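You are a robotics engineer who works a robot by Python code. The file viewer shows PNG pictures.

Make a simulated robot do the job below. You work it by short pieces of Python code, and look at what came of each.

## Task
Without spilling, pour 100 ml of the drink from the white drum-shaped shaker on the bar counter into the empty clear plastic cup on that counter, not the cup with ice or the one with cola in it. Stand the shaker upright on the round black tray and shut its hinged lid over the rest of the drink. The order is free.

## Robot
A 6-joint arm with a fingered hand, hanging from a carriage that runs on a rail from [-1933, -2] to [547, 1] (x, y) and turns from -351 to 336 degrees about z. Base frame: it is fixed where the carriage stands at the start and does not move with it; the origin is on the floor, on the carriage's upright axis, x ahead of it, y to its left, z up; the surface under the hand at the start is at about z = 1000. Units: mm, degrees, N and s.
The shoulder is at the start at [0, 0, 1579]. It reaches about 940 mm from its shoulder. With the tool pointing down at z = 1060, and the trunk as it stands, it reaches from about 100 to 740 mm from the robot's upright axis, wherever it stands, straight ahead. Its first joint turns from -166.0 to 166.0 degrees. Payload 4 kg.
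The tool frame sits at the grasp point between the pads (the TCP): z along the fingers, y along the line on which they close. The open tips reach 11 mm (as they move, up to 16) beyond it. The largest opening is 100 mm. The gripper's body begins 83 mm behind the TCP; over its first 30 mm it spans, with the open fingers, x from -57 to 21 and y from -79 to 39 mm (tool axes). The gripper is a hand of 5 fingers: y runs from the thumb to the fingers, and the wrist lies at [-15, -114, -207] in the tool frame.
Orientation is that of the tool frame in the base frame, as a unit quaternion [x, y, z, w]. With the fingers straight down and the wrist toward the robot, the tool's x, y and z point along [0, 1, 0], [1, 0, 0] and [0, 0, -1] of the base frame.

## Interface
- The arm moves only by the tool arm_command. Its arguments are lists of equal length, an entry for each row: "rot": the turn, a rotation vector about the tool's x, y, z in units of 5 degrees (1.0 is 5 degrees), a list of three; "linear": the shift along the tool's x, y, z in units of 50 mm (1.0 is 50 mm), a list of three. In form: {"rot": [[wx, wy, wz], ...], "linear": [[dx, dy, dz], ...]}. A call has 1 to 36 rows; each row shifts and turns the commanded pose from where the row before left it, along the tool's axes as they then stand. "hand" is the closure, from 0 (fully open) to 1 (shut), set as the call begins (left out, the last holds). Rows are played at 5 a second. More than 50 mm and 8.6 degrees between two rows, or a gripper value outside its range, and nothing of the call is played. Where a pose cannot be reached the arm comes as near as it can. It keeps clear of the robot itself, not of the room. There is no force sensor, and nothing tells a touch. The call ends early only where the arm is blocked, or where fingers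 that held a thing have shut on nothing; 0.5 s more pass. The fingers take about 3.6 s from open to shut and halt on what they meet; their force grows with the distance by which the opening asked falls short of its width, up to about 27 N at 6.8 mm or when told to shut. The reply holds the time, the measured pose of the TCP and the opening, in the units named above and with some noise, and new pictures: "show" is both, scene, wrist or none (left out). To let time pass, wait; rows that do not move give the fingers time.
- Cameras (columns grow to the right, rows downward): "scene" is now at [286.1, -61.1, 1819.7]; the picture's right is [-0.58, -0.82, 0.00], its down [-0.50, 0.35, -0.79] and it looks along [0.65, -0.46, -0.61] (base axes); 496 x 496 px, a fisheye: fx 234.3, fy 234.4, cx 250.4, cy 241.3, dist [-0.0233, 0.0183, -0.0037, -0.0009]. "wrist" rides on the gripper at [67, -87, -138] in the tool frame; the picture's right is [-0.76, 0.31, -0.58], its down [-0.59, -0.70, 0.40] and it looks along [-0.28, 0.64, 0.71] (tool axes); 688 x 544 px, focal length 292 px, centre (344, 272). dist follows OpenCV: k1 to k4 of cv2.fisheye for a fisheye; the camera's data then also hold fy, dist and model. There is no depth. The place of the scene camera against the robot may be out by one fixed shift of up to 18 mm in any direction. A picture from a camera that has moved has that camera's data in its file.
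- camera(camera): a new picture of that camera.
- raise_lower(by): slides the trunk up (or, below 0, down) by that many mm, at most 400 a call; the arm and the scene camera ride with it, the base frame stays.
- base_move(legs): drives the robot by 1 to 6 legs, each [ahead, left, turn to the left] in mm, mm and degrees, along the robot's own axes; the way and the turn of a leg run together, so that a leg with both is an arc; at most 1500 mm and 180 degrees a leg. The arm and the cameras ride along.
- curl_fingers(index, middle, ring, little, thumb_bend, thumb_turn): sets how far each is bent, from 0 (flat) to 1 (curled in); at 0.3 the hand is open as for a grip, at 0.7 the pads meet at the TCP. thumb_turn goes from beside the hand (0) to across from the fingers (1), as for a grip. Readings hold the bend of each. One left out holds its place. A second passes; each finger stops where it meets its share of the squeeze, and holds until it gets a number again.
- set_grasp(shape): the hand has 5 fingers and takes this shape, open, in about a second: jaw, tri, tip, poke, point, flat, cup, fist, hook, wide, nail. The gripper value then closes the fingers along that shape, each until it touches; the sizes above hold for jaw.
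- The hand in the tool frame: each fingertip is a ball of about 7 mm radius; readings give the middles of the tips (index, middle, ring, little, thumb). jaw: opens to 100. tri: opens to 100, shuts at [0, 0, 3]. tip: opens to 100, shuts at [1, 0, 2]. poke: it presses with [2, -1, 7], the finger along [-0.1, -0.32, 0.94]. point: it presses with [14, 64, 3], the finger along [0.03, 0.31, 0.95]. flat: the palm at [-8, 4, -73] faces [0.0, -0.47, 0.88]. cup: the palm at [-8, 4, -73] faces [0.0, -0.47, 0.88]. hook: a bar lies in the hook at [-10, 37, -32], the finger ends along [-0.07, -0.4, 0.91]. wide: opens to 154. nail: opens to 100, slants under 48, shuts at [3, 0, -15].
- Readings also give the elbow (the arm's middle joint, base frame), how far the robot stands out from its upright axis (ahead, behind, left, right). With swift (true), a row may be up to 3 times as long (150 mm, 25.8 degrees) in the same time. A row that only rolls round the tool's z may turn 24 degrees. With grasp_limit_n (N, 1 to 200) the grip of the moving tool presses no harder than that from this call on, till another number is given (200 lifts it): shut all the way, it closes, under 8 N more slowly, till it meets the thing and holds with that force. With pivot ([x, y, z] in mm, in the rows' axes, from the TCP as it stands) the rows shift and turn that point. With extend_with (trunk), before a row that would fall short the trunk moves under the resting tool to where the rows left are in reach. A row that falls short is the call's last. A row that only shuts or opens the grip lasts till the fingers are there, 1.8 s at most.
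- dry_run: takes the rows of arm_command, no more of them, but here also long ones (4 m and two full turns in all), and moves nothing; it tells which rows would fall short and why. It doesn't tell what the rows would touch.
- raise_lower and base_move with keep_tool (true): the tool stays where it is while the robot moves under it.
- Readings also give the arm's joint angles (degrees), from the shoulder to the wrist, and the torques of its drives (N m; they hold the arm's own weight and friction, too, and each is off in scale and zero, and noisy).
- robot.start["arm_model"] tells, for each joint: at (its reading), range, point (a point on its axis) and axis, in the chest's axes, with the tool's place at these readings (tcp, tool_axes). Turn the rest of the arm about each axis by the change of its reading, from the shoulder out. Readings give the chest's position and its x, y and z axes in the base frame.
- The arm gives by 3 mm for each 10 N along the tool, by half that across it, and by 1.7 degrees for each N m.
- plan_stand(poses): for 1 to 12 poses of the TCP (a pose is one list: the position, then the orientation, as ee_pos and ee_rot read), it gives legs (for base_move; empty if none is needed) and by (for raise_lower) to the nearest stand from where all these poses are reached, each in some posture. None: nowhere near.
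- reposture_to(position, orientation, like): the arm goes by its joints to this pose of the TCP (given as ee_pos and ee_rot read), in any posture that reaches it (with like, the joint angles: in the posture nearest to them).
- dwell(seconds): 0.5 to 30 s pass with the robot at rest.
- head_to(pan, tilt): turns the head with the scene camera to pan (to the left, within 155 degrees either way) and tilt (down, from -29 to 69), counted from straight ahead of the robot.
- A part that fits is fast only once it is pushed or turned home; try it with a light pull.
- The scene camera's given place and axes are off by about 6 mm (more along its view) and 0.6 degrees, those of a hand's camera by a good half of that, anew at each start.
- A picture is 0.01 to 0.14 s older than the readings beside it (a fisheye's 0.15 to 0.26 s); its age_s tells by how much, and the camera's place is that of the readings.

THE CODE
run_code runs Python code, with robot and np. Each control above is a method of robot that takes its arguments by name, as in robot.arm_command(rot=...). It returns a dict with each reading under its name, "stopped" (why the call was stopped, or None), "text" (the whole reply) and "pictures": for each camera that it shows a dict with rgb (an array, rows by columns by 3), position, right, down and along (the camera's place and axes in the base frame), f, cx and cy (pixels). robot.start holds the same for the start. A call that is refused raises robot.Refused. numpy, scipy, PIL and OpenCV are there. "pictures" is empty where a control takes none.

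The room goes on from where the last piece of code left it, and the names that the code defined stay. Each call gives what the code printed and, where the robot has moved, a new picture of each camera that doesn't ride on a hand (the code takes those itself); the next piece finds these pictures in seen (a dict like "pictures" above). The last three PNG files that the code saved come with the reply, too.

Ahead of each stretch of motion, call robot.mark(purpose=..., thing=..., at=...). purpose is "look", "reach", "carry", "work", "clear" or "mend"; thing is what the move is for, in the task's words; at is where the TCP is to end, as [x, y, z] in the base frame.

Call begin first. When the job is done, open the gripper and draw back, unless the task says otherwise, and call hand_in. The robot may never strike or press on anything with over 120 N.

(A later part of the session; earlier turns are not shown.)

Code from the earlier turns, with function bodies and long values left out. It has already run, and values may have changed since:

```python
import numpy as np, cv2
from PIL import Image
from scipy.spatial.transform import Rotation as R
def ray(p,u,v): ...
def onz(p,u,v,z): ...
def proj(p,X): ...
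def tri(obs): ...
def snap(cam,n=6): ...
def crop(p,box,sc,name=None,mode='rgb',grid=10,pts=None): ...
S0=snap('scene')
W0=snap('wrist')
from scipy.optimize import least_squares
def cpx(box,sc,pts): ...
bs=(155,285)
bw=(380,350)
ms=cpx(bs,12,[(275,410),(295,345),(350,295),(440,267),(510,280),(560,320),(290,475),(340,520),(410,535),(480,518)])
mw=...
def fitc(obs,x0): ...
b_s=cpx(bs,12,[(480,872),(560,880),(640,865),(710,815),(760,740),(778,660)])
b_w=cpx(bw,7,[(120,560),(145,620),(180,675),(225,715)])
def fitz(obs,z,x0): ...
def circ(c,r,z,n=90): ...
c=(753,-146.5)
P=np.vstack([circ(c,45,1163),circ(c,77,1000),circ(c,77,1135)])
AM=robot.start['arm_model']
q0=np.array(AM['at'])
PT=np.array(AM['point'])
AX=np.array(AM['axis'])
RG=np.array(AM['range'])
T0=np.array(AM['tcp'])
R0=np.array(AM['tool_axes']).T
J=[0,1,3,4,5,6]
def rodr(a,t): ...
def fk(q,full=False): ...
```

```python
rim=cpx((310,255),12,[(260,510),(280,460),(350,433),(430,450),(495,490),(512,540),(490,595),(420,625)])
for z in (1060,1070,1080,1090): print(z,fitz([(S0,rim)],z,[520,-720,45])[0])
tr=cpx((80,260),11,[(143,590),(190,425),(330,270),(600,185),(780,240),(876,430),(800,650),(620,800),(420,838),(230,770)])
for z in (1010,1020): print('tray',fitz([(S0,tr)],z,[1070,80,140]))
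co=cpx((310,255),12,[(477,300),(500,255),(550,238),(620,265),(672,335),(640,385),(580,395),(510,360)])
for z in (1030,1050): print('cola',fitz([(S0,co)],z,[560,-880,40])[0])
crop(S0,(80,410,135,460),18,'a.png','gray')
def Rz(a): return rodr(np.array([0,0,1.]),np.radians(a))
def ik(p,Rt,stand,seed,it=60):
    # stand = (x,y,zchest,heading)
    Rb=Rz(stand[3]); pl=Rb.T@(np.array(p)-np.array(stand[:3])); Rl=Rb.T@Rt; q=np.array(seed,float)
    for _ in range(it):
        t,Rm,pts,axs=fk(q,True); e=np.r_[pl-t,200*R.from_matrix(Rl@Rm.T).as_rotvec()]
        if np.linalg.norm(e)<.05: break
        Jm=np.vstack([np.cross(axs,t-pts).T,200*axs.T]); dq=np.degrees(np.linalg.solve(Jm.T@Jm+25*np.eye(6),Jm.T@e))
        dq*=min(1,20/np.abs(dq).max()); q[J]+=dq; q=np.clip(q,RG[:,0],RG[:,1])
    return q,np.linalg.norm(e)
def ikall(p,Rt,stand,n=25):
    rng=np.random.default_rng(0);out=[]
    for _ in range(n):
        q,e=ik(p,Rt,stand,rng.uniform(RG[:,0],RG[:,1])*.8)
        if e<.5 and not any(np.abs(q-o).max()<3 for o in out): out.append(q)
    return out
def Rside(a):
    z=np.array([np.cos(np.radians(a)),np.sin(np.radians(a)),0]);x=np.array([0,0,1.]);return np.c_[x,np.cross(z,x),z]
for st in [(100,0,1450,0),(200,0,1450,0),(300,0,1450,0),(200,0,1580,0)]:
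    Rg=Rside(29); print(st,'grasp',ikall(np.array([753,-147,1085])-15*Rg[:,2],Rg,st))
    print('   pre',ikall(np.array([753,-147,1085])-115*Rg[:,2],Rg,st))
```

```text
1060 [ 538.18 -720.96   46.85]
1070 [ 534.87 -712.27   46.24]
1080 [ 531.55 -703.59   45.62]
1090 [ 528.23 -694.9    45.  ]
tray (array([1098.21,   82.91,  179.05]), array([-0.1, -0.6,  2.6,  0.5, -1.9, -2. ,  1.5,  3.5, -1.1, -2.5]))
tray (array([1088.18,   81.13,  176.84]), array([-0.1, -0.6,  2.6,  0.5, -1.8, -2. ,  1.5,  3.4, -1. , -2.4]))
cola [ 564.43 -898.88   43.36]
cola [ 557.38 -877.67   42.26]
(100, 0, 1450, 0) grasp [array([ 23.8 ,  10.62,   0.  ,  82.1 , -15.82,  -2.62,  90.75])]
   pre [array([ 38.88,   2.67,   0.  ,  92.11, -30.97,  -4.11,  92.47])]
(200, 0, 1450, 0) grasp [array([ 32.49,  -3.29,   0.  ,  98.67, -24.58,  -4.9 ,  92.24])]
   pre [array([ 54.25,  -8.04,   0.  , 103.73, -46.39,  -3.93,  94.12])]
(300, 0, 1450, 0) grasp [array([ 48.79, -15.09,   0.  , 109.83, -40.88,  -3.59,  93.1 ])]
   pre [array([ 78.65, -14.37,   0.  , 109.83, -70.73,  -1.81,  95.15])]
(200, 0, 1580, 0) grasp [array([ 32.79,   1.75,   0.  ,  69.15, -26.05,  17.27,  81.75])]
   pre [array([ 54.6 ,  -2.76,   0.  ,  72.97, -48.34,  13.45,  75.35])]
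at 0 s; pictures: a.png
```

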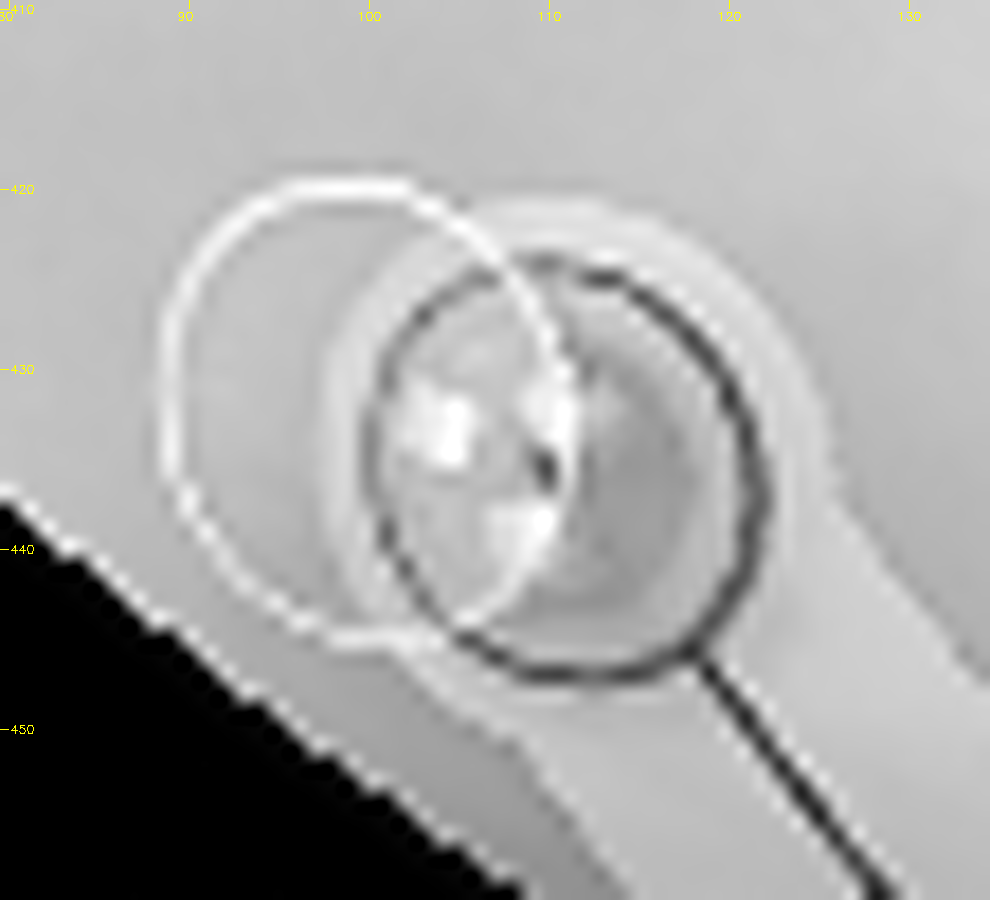

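```python
rim2=cpx((80,410),18,[(168,420),(185,300),(260,210),(360,187),(460,225),(540,310),(570,420),(545,540),(470,620),(370,638),(270,600),(195,515)])
for z in (1070,1090,1110): print(z,fitz([(S0,rim2)],z,[520,330,45])[0])
def moved(p,x,h,dz):
    q=dict(p);q['position']=Rz(h)@p['position']+[x,0,dz]
    for k in('right','down','along'): q[k]=Rz(h)@p[k]
    return q
for x,h,dz in [(200,0,-130),(200,-15,-130),(200,-30,-130),(100,-15,-130),(100,-25,-130),(150,-20,-130),(150,-25,-80)]:
    q=moved(W0,x,h,dz); print(x,h,dz,q['position'],proj(q,[[753,-147,1000],[753,-147,1163],[690,-180,1280]]).round().tolist(), Rz(h)@[567,344,1427]+[x,0,dz])
```

```text
1070 [549.08 337.76  45.08]
1090 [542.07 327.12  43.87]
1110 [535.05 316.48  42.67]
200 0 -130 [ 681.2  410.8 1434.9] [[455.0, 528.0], [556.0, 555.0], [717.0, 687.0]] [ 767.  344. 1297.]
200 -15 -130 [ 771.13  272.26 1434.9 ] [[397.0, 483.0], [488.0, 498.0], [641.0, 607.0]] [ 836.71  185.53 1297.  ]
200 -30 -130 [ 822.13  115.16 1434.9 ] [[324.0, 460.0], [403.0, 469.0], [560.0, 570.0]] [ 863.04   14.41 1297.  ]
100 -15 -130 [ 671.13  272.26 1434.9 ] [[397.0, 416.0], [477.0, 411.0], [600.0, 473.0]] [ 736.71  185.53 1297.  ]
100 -25 -130 [ 709.73  168.95 1434.9 ] [[348.0, 395.0], [421.0, 383.0], [545.0, 437.0]] [ 759.26   72.15 1297.  ]
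150 -20 -130 [ 742.68  221.45 1434.9 ] [[374.0, 437.0], [456.0, 437.0], [593.0, 515.0]] [ 800.46  129.33 1297.  ]
150 -25 -80 [ 759.73  168.95 1484.9 ] [[332.0, 429.0], [398.0, 427.0], [511.0, 493.0]] [ 809.26   72.15 1347.  ]
at 0 s; pictures: none, as the robot has not moved
```

```python
robot.mark(purpose='reach',thing='white drum-shaped shaker',at=[850,70,1317])
r=robot.base_move(legs=[[190,0,0],[0,0,-25]]); print(r['stopped'])
r=robot.raise_lower(by=-110); print(r['text'])
S1=snap('scene');W1=snap('wrist')
print(S1['position'],W1['position'])
crop(S1,(0,0,496,496),3,'a.png',grid=50)
crop(W1,(0,0,688,544),2,'b.png',grid=50)
```

```text
None
time_s: 5.0
ee_pos: [847.6, 60.1, 1317.0]
ee_rot: [0.848, 0.53, 0.0, 0.001]
opening: 99.7
shape: jaw
bend: [0.3, 0.3, 0.3, 0.3, 0.3, 0.98]
fingertips: [[5.9, 55.5, 0.1], [-10.7, 56.5, 3.7], [-28.4, 57.7, 0.1], [-42.9, 52.9, -20.4], [-0.1, -57.3, 2.7]]
joint angles: [-30.2, 58.9, 0.0, 82.4, -45.4, -115.2, 67.5]
joint torques: [1.51, 18.04, 0.32, 4.76, 0.48, 0.19, 0.01]
elbow: [526.3, 24.7, 1310.0]
trunk travel left (down, up): [-422.0, 178.0]
robot x, y, heading: [185.6, 1.1, -26.1]
stands out: [638.0, 98.0, 428.0, 113.0]
chest position: [187.5, 0.1, 1469.2]
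chest axes: [[0.899, -0.438, 0.0], [0.438, 0.899, 0.0], [0.0, 0.0, 1.0]]
head pan, tilt: [-35.4, 37.5]
[ 418.2 -180.2 1709.8] [ 799.6  158.1 1455.4]
at 5 s; pictures: scene, a.png, b.png
```

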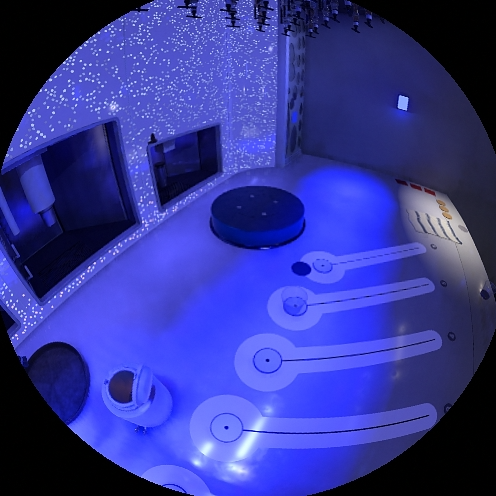

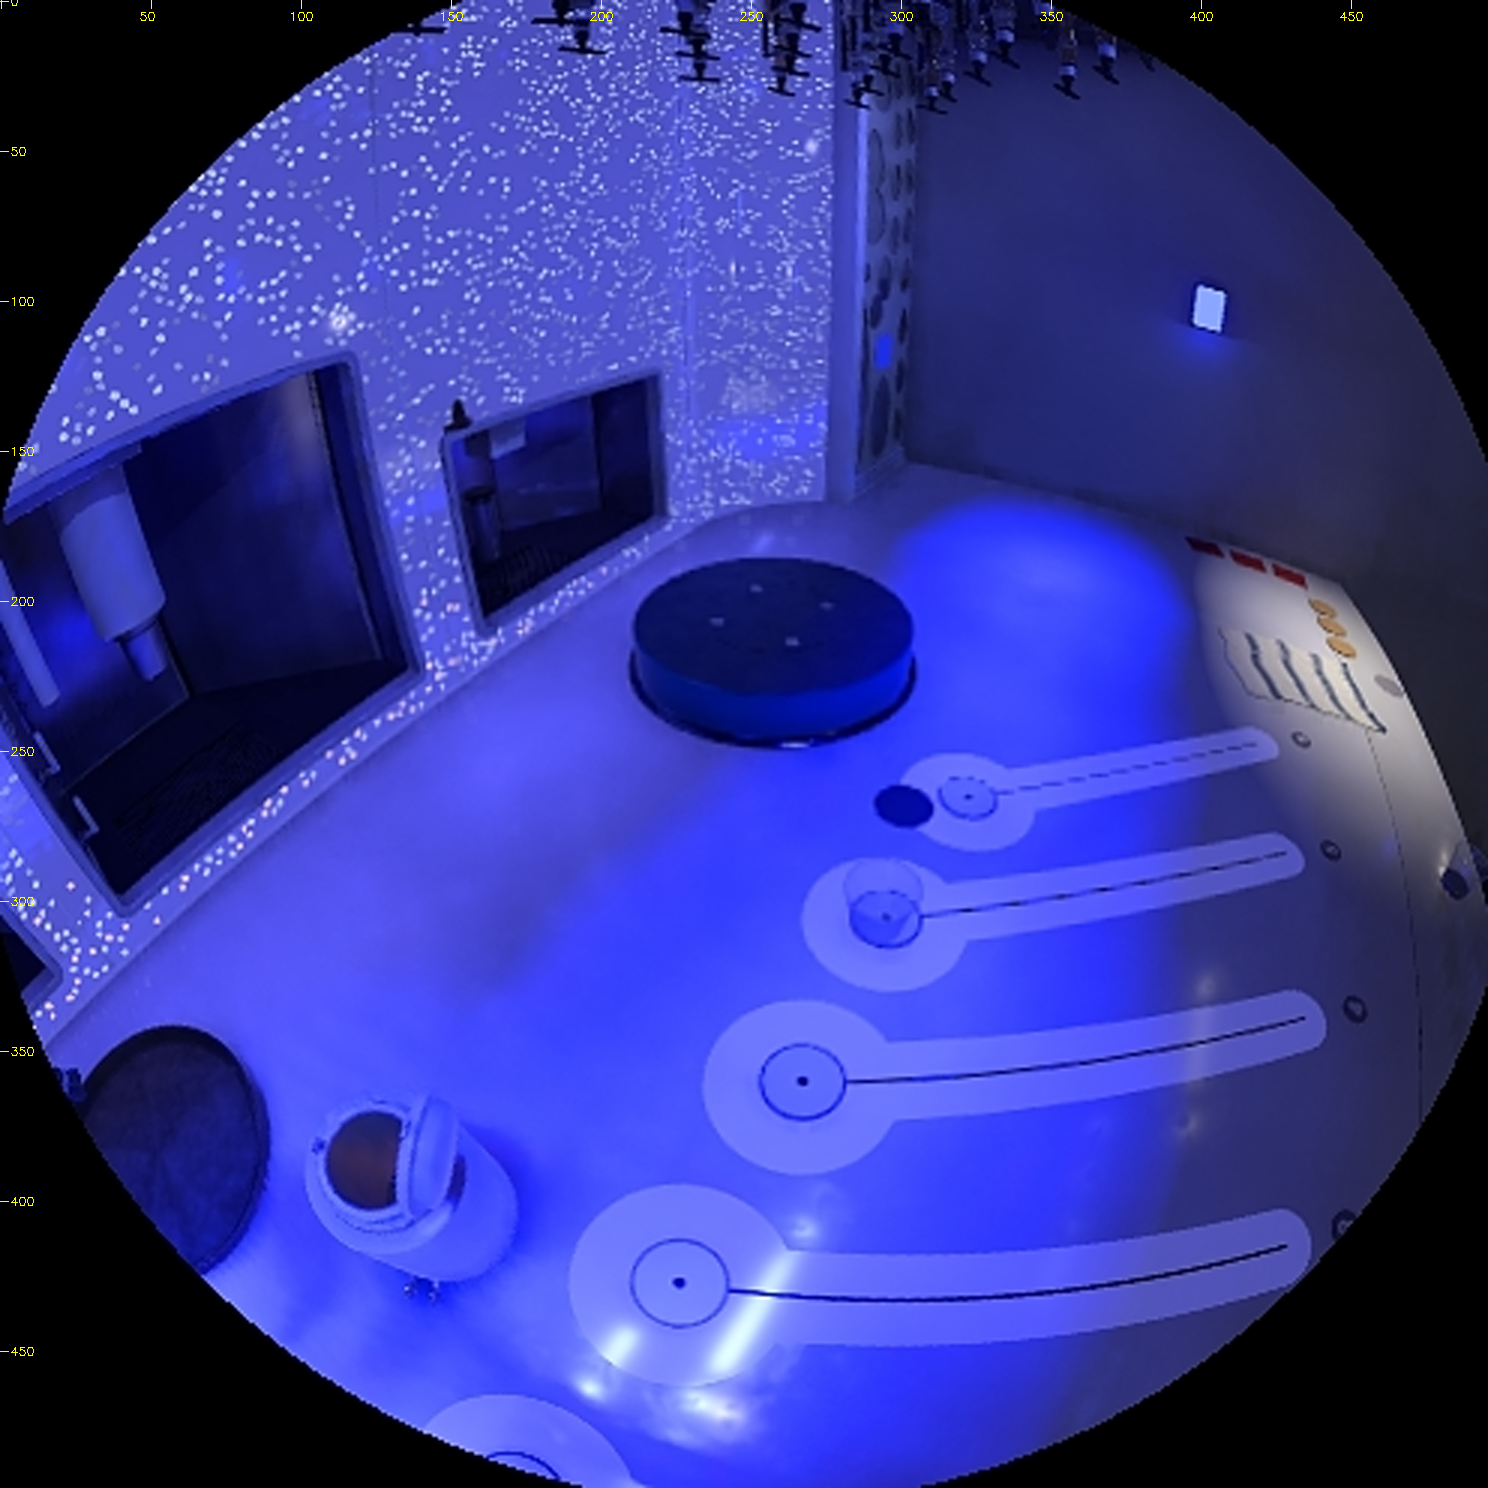

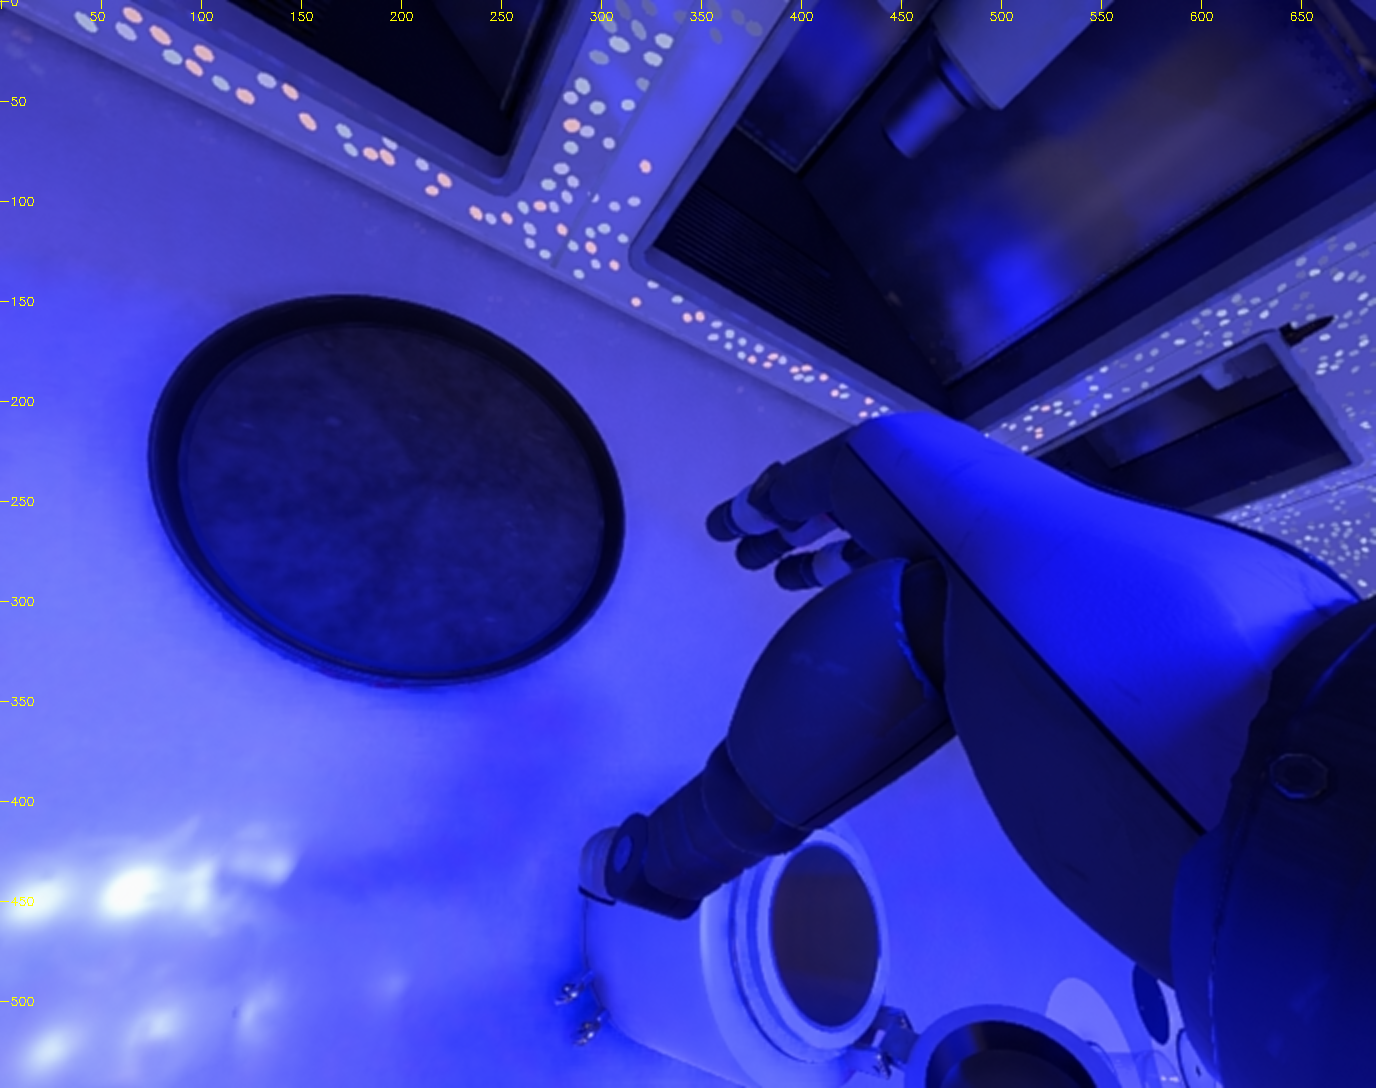

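```python
robot.mark(purpose='look',thing='white drum-shaped shaker',at=[848,60,1317])
r=robot.head_to(pan=12,tilt=60)
S2=snap('scene');print(S2['position'])
crop(S2,(0,0,496,496),3,'a.png',grid=50)
u,v=proj(S2,[753,-147,1130])[0].astype(int);print(u,v)
crop(S2,(u-55,v-55,u+55,v+60),10,'b.png','st')
crop(W1,(265,390,565,544),5,'c.png','st')
```

```text
[ 443.9 -106.5 1673.1]
237 242
at 6 s; pictures: scene, a.png, b.png, c.png
```

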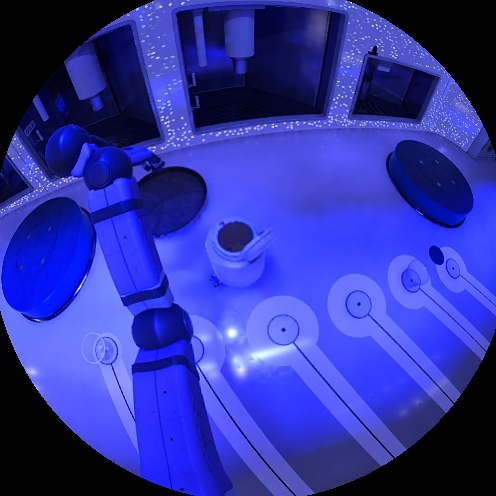

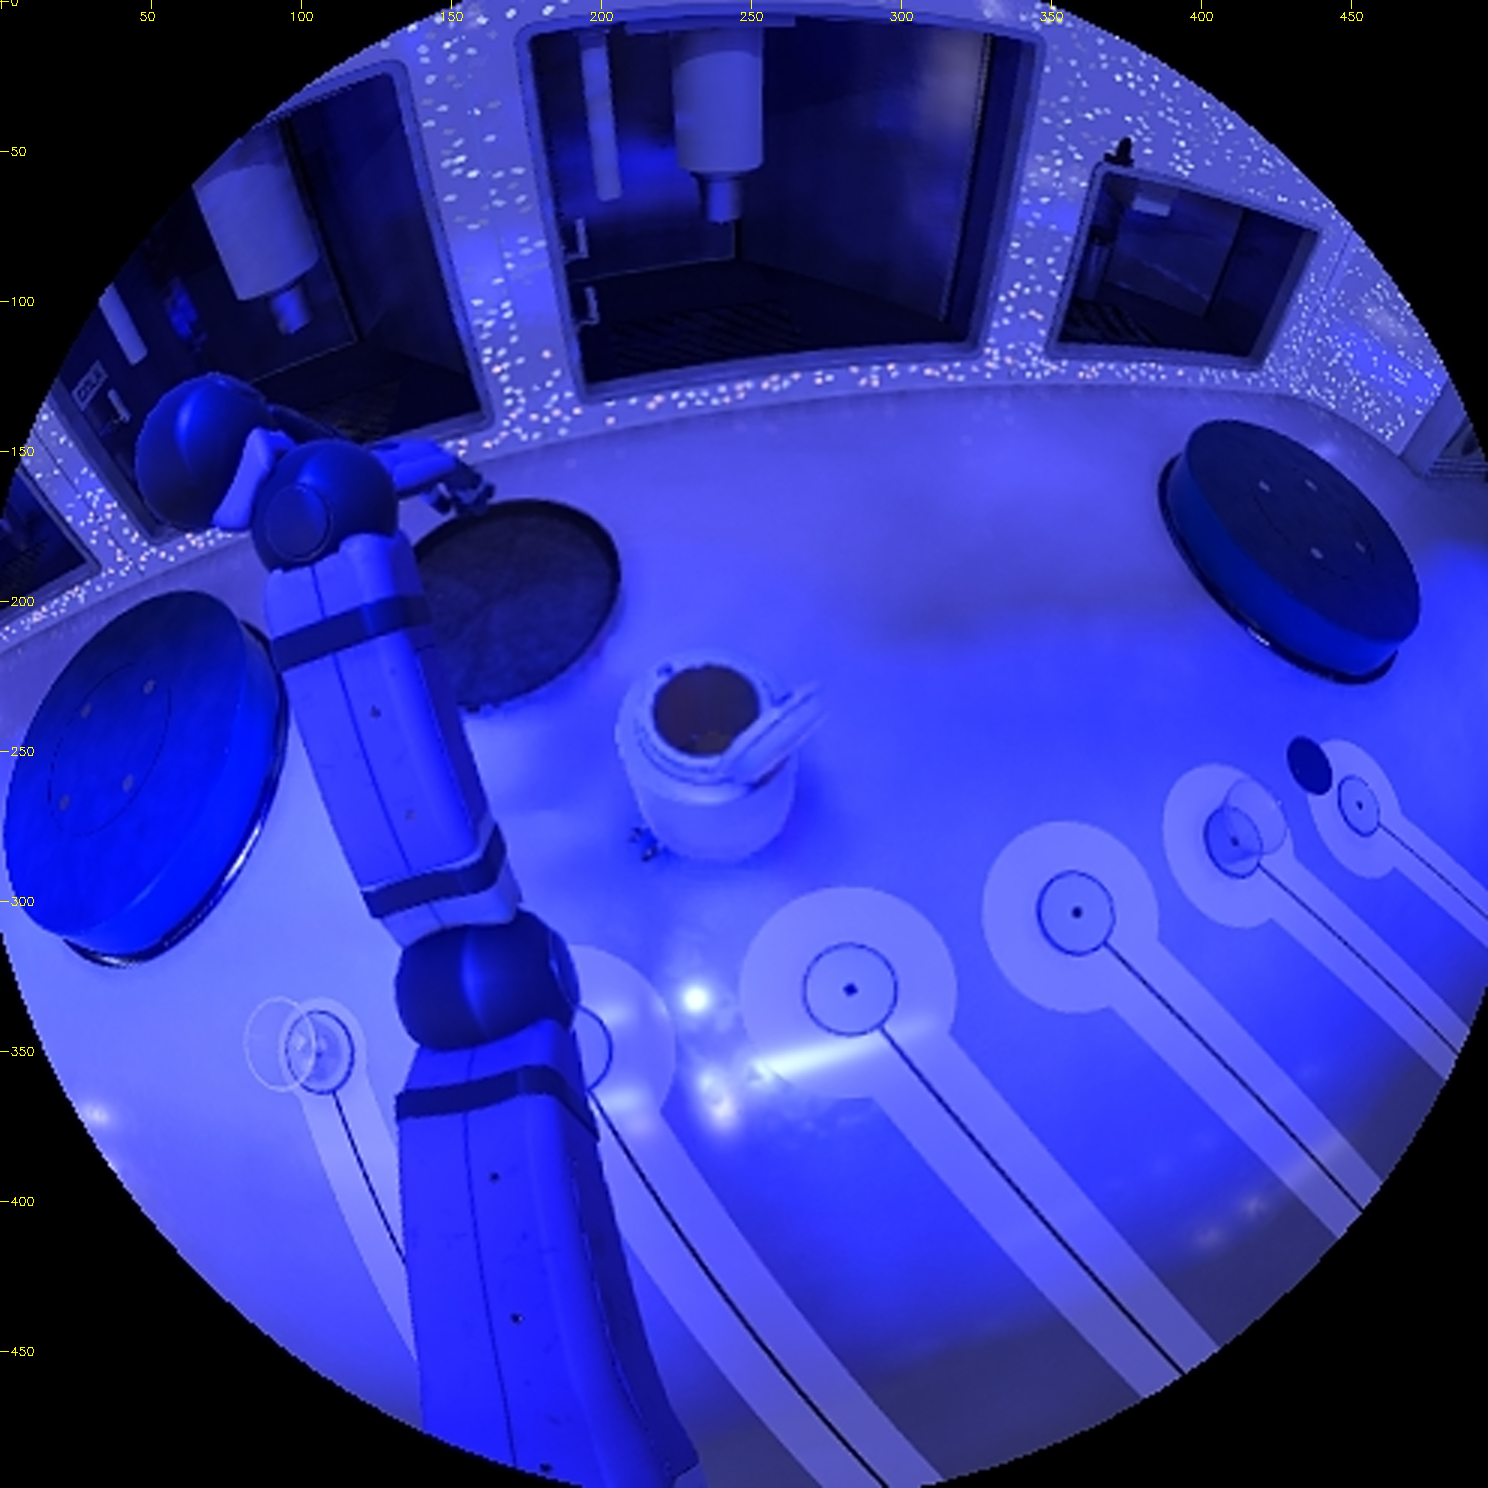

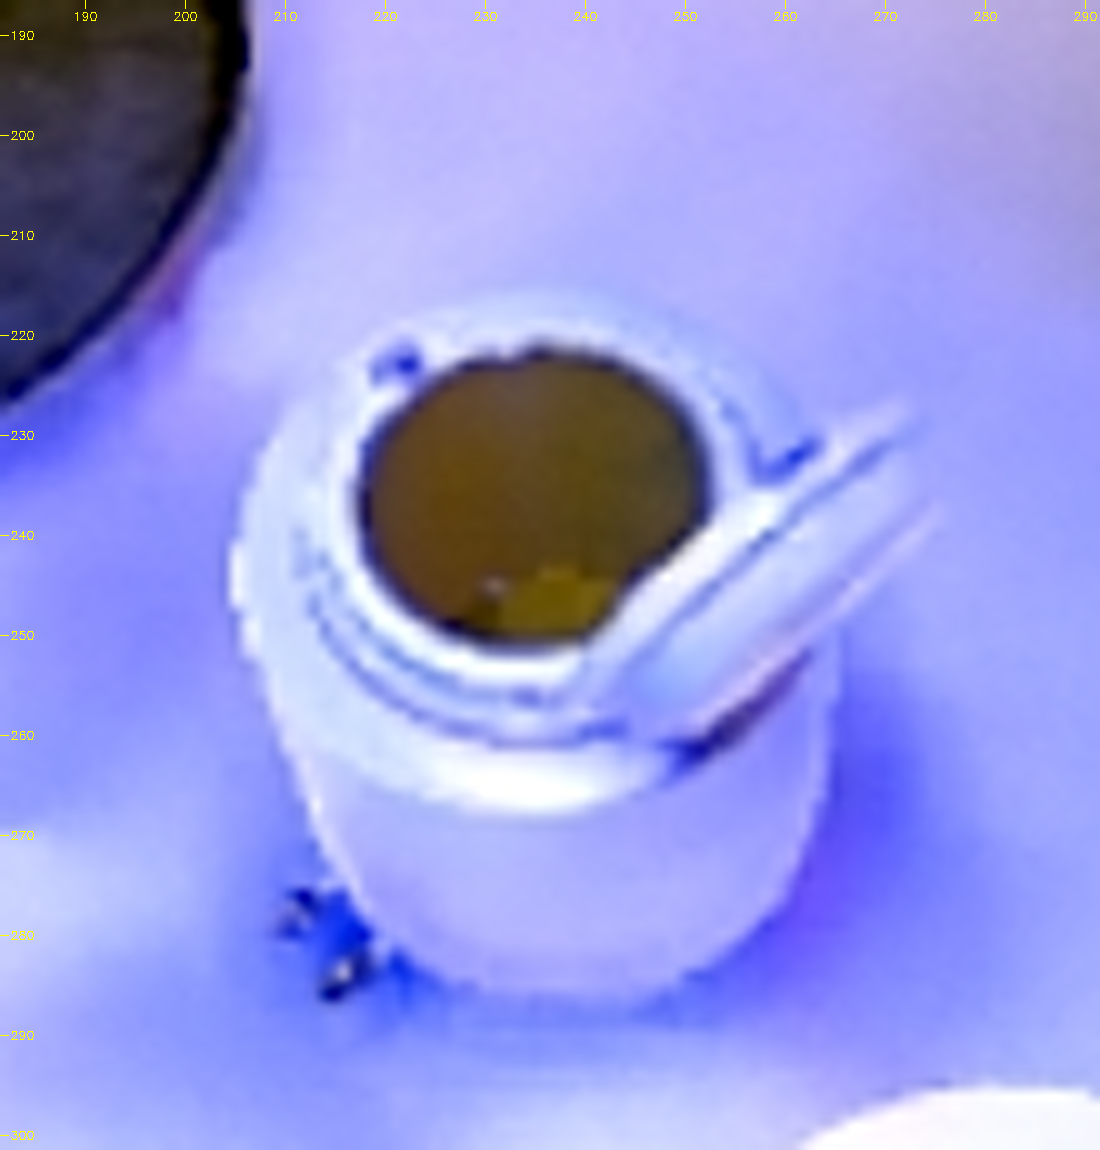

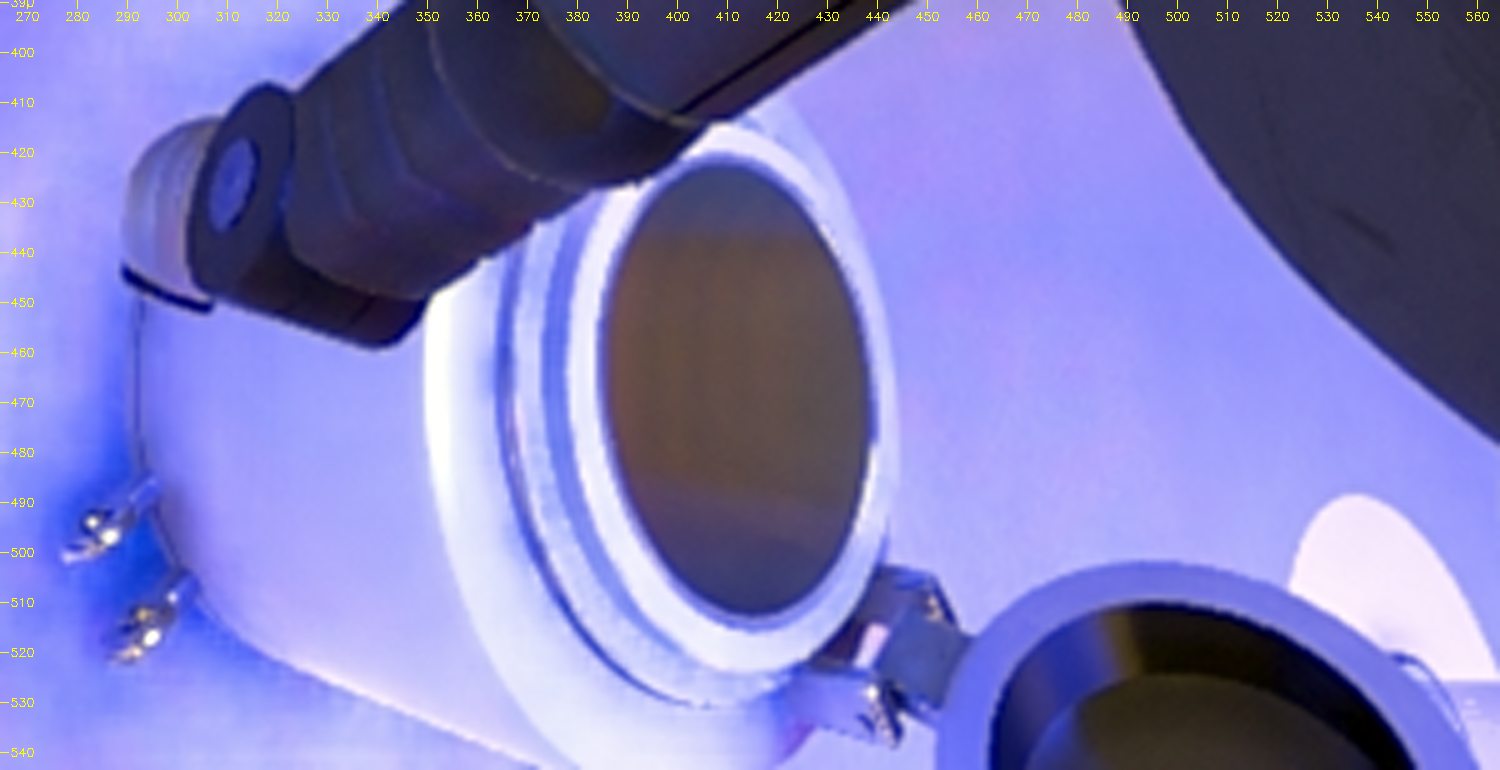

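```python
def dot(p,u,v,r=3):
    g=p['rgbf'].mean(2)
    for _ in range(3):
        iu,iv=int(round(u)),int(round(v)); a=g[iv-r:iv+r+1,iu-r:iu+r+1]; w=np.clip(np.median(a)-a-3,0,None)
        yy,xx=np.mgrid[iv-r:iv+r+1,iu-r:iu+r+1]; u=(w*xx).sum()/w.sum(); v=(w*yy).sum()/w.sum()
    return (p,u,v)
marks={'m1':[dot(S0,180.8,414.6),dot(W0,319.8,496,7)],
 'm2':[dot(S0,249.5,377.6),dot(S1,226,427),dot(S2,283,329.5)],
 'm3':[dot(S0,302.5,340.5),dot(S1,267,360),dot(S2,358.5,303.7)],
 'm4':[dot(S0,341,308,2),dot(S1,295,305,2),dot(S2,411.3,280,2)],
 'm5':[dot(S0,376,284,2),dot(S1,322.3,265,2),dot(S2,452.7,268,2)]}
for k,o in marks.items(): print(k,tri(o),[onz(*x,1000)[:2] for x in o])
b2=(182,187);b1=(265,390)
m2=cpx(b2,10,[(354,500),(372,428),(425,378),(560,345),(640,365),(695,420),(714,490),(375,570),(440,635),(530,657)])
m1=cpx(b1,5,[(715,155),(650,185),(610,270),(598,360),(615,470),(670,580),(755,632),(830,590),(870,500),(876,400),(850,275),(790,180)])
print('mouth',fitc([(S0,ms),(W0,mw),(S2,m2),(W1,m1)],[750,-140,1150,40]))
print('mouth',fitc([(S2,m2),(W1,m1)],[750,-140,1150,40]))
for p,m in [(S0,ms),(W0,mw),(S2,m2),(W1,m1)]: print([fitz([(p,m)],z,[750,-140,45])[0] for z in (1155,1165)])
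print('fit1',tri([(S2,*cpx(b2,10,[(297,912)])[0]),(W1,*cpx(b1,5,[(100,530)])[0])]))
print('fit2',tri([(S2,*cpx(b2,10,[(343,973)])[0]),(W1,*cpx(b1,5,[(147,628)])[0])]))
crop(S1,(90,350,190,445),11,'a.png','st')
crop(S2,(182,187,292,302),10,'b.png','gray')
crop(S2,(385,245,445,305),18,'c.png','gray')
```

```text
m1 (array([ 521.03,   56.3 , 1000.59]), [array([-0. ,  0.1]), array([ 0.2, -0.1])]) [array([521.39,  56.15]), array([520.9 ,  56.21])]
m2 (array([ 514.  , -218.11, 1016.31]), [array([-0.2, -0.1]), array([0.1, 0. ]), array([0.1, 0.1])]) [array([ 517.99, -221.53]), array([ 516.38, -219.06]), array([ 516.22, -220.57])]
m3 (array([ 515.75, -466.71, 1018.06]), [array([-0.2, -0.1]), array([-0. , -0.1]), array([0.1, 0.2])]) [array([ 520.2 , -476.34]), array([ 518.09, -473.91]), array([ 518.67, -476.43])]
m4 (array([ 520.73, -712.82, 1014.59]), [array([-0.2, -0.1]), array([ 0.1, -0.1]), array([0.1, 0.3])]) [array([ 523.97, -724.97]), array([ 522.85, -723.43]), array([ 523.48, -726.51])]
m5 (array([ 487.86, -974.46, 1016.47]), [array([-0.3,  0. ]), array([ 0. , -0.2]), array([0.1, 0.3])]) [array([ 491.08, -994.58]), array([ 489.06, -991.76]), array([ 490.43, -996.44])]
mouth (array([ 751.37, -143.03, 1167.44,   45.68]), array([-1.9, -0.1,  1.2,  3.3,  3.1,  1.5, -1.9, -1.7, -2.2, -3.4,  1.4,  0.5,  0. ,  1.1, -0.1, -0.6, -1.8, -3.2, -4.2, -5.9, -2.7, -0.6,  1. ,  2.5,  1.7,
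        0.9,  1.7,  0.3, -0.9, -0.2,  0.2,  0.3, -2. , -1. , -1.2, -0.3,  0.1,  1.7,  3.9,  4. ,  3.5,  1.8,  0.4, -0.3]))
mouth (array([ 750.  , -141.87, 1169.97,   46.13]), array([-0.6,  1. ,  0.4,  0.4,  1.6,  0.5, -0.6, -1.8, -1. , -0.5, -1.1,  0.4,  0.1,  0.5,  0.2,  0.5,  1.5,  0.9,  0.3, -1. , -1.3, -0.5]))
[array([ 762.12, -146.61,   46.42]), array([ 754.96, -145.32,   45.72])]
[array([ 759.77, -157.45,   45.68]), array([ 752.97, -143.59,   44.56])]
[array([ 760.1 , -143.38,   47.34]), array([ 753.99, -142.67,   46.43])]
[array([ 746.59, -156.99,   48.58]), array([ 748.36, -146.5 ,   46.97])]
fit1 (array([ 715.9 ,  -51.37, 1017.46]), [array([-0.2,  0.3]), array([ 0.7, -0.7])])
fit2 (array([ 693.03,  -62.69, 1021.25]), [array([ 0. , -0.1]), array([-0.1,  0.2])])
at 6 s; pictures: a.png, b.png, c.png
```

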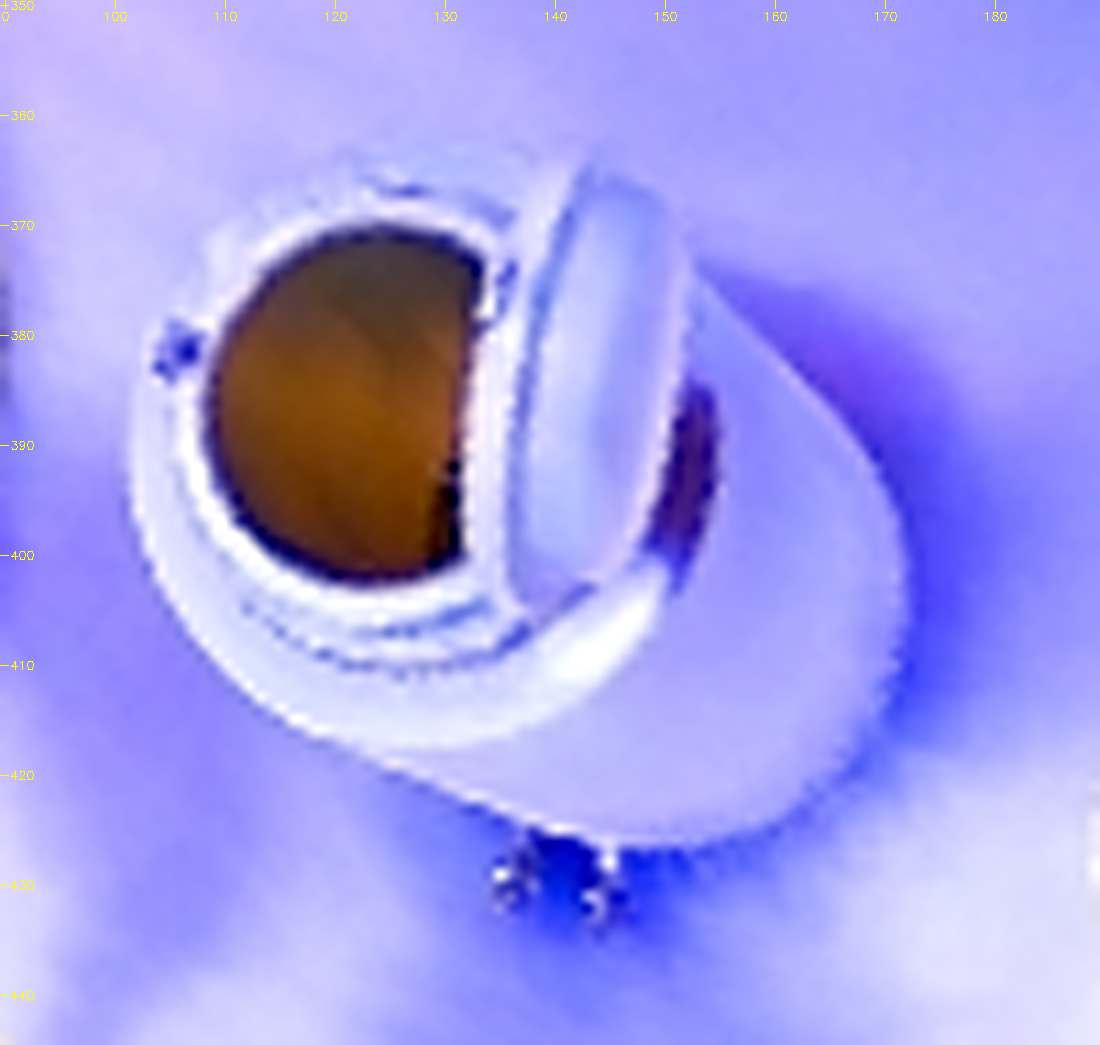

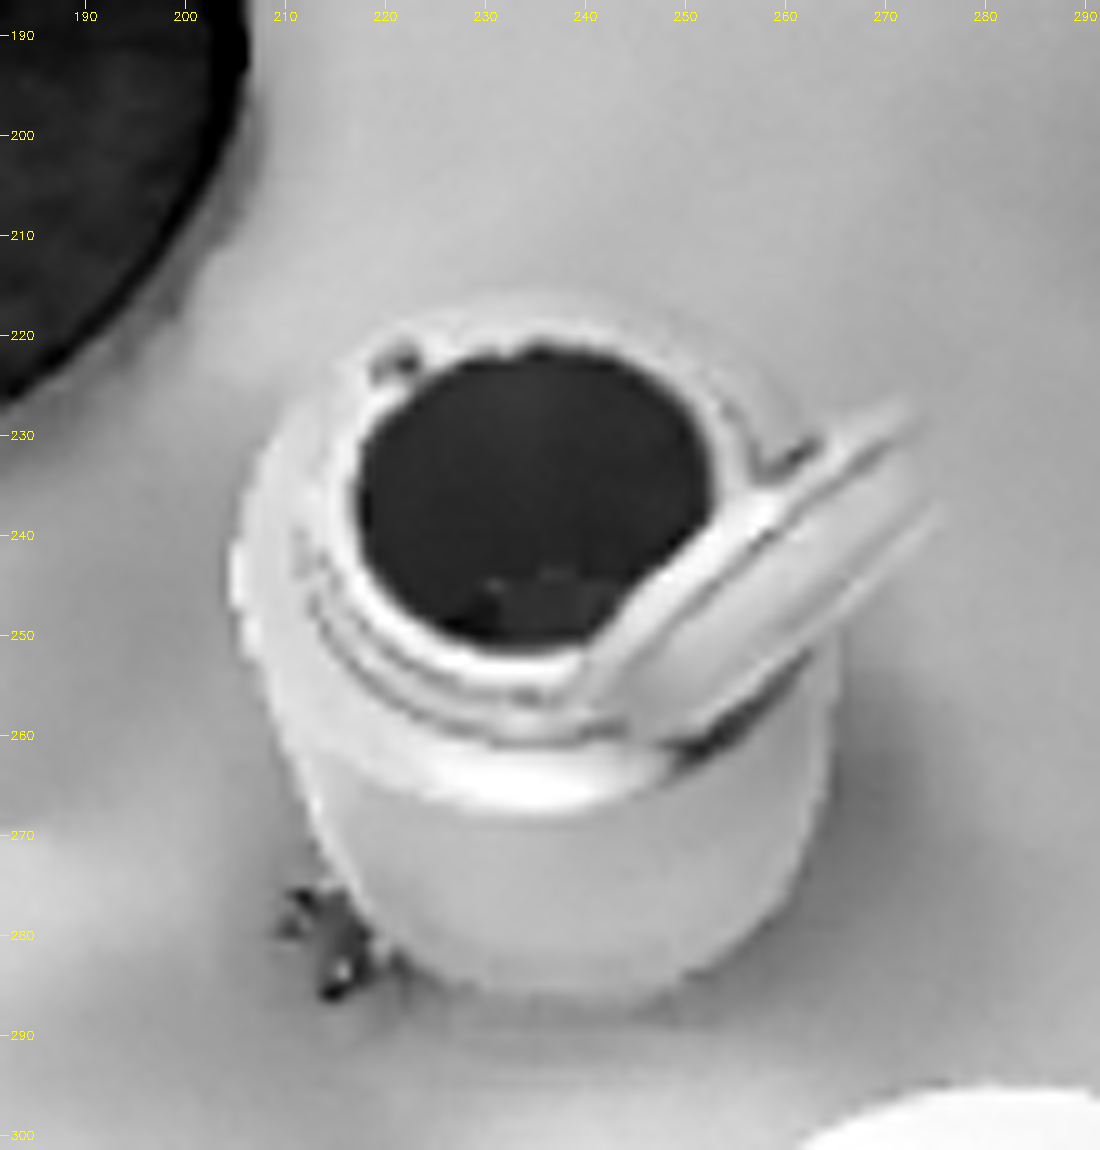

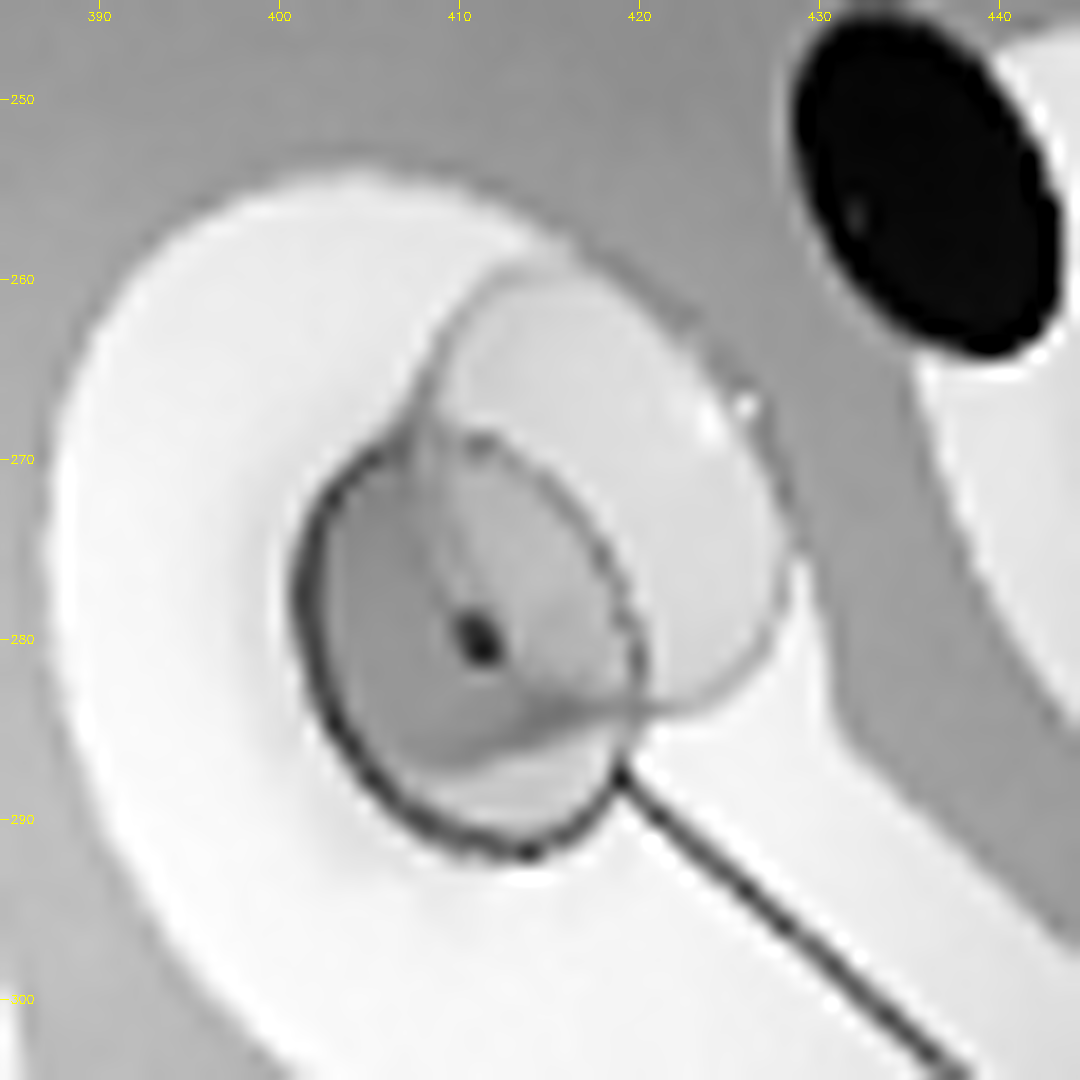

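```python
S0['head']=0;S1['head']=S2['head']=-26.1
pts=dict(marks)
pts['pa']=[dot(W0,107.5,102.8,1)[:1]+(107.4,102.8),(S2,21,267.2)]
def bdot(p,u,v,r=3):
    q=dict(p);q['rgbf']=255-p['rgbf'][...,:2]*3; return (p,)+dot(q,u,v,r)[1:]
pts['pa']=[bdot(W0,107.5,102.8,13),bdot(S2,21,267.2)]
pts['pb']=[bdot(W0,168,78.5,10),bdot(S2,28.3,236.3)]
pts['pc']=[bdot(W0,231.5,131.5,10),bdot(S2,49.5,228.5),bdot(S0,31.3,341.8)]
pts['pd']=[bdot(W0,186,163,10),bdot(S2,42.3,260.5),bdot(S0,31.7,370)]
pts['qa']=[bdot(S0,323,216),bdot(S1,238.7,207),bdot(S2,421.3,161.5)]
pts['qb']=[bdot(S0,337.3,209.3),bdot(S1,251.5,196),bdot(S2,436.5,161)]
pts['qc']=[bdot(S0,355,219.5),bdot(S1,275.3,201.5),bdot(S2,453,182)]
pts['qd']=[bdot(S0,341.7,227),bdot(S1,264,213.3),bdot(S2,438.3,184)]
pts['fit1']=[(S2,*cpx(b2,10,[(297,912)])[0]),(W1,*cpx(b1,5,[(100,530)])[0])]
pts['fit2']=[(S2,*cpx(b2,10,[(343,973)])[0]),(W1,*cpx(b1,5,[(147,628)])[0])]
for k in pts: print(k,tri(pts[k]))
from scipy.ndimage import map_coordinates, gaussian_filter
def edgefit(p,P3,Pin,rng=4,sign=1,ch=None,thr=2):
    # for 3D points P3 with inward neighbours Pin: subpixel edge along the normal (brighter outward if sign=1)
    g=p['rgbf'].mean(2) if ch is None else p['rgbf']@np.array(ch,float)
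    a=proj(p,P3); t=np.roll(a,-1,0)-np.roll(a,1,0); n=np.c_[t[:,1],-t[:,0]]; n/=np.linalg.norm(n,axis=1)[:,None]
    n*=np.sign(((a-proj(p,Pin))*n).sum(1))[:,None]; out=[]
    s=np.arange(-rng,rng+.01,.1)
    for x,nn in zip(a,n):
        q=x+s[:,None]*nn
        if q.min()<1 or q[:,0].max()>g.shape[1]-2 or q[:,1].max()>g.shape[0]-2: continue
        pr=map_coordinates(g,[q[:,1],q[:,0]],order=3,prefilter=False); d=sign*np.gradient(pr,.1); i=d.argmax()
        if 2<i<len(s)-3 and d[i]>thr: out.append(tuple(q[i]))
    return out
def robustc(p,c,r,z,rng=4,n=60,tol=1.2,**k):
    e=edgefit(p,circ(c,r,z,n),[*c,z],rng,**k); X=np.array([onz(p,u,v,z)[:2] for u,v in e])
    f=lambda x:np.linalg.norm(X-x[:2],axis=1)-x[2]
    s=least_squares(f,[*c,r],loss='cauchy',f_scale=tol/2); ok=np.abs(s.fun)<tol
    return [x for x,o in zip(e,ok) if o],s.x
circs={'mouth':[],'tray':[]}
for p in (S0,S1,S2,W0,W1):
    e,x=robustc(p,(751.5,-143.5),46,1166,rng=4,thr=15); circs['mouth'].append((p,e)); print('mouth',len(e),x)
for p in (S0,S2,W0,W1):
    e,x=robustc(p,(1084,80),176,1022,rng=7,tol=2,thr=15); circs['tray'].append((p,e)); print('tray',len(e),x)
```

```text
code9:6: RuntimeWarning: invalid value encountered in scalar divide
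  yy,xx=np.mgrid[iv-r:iv+r+1,iu-r:iu+r+1]; u=(w*xx).sum()/w.sum(); v=(w*yy).sum()/w.sum()
Traceback (most recent call last):
  File "code10", line 4, in <module>
    pts['pa']=[dot(W0,107.5,102.8,1)[:1]+(107.4,102.8),(S2,21,267.2)]
               ~~~^^^^^^^^^^^^^^^^^^
  File "code9", line 5, in dot
    iu,iv=int(round(u)),int(round(v)); a=g[iv-r:iv+r+1,iu-r:iu+r+1]; w=np.clip(np.median(a)-a-3,0,None)
              ~~~~~^^^
ValueError: cannot convert float NaN to integer
at 6 s; pictures: none, as the robot has not moved
```

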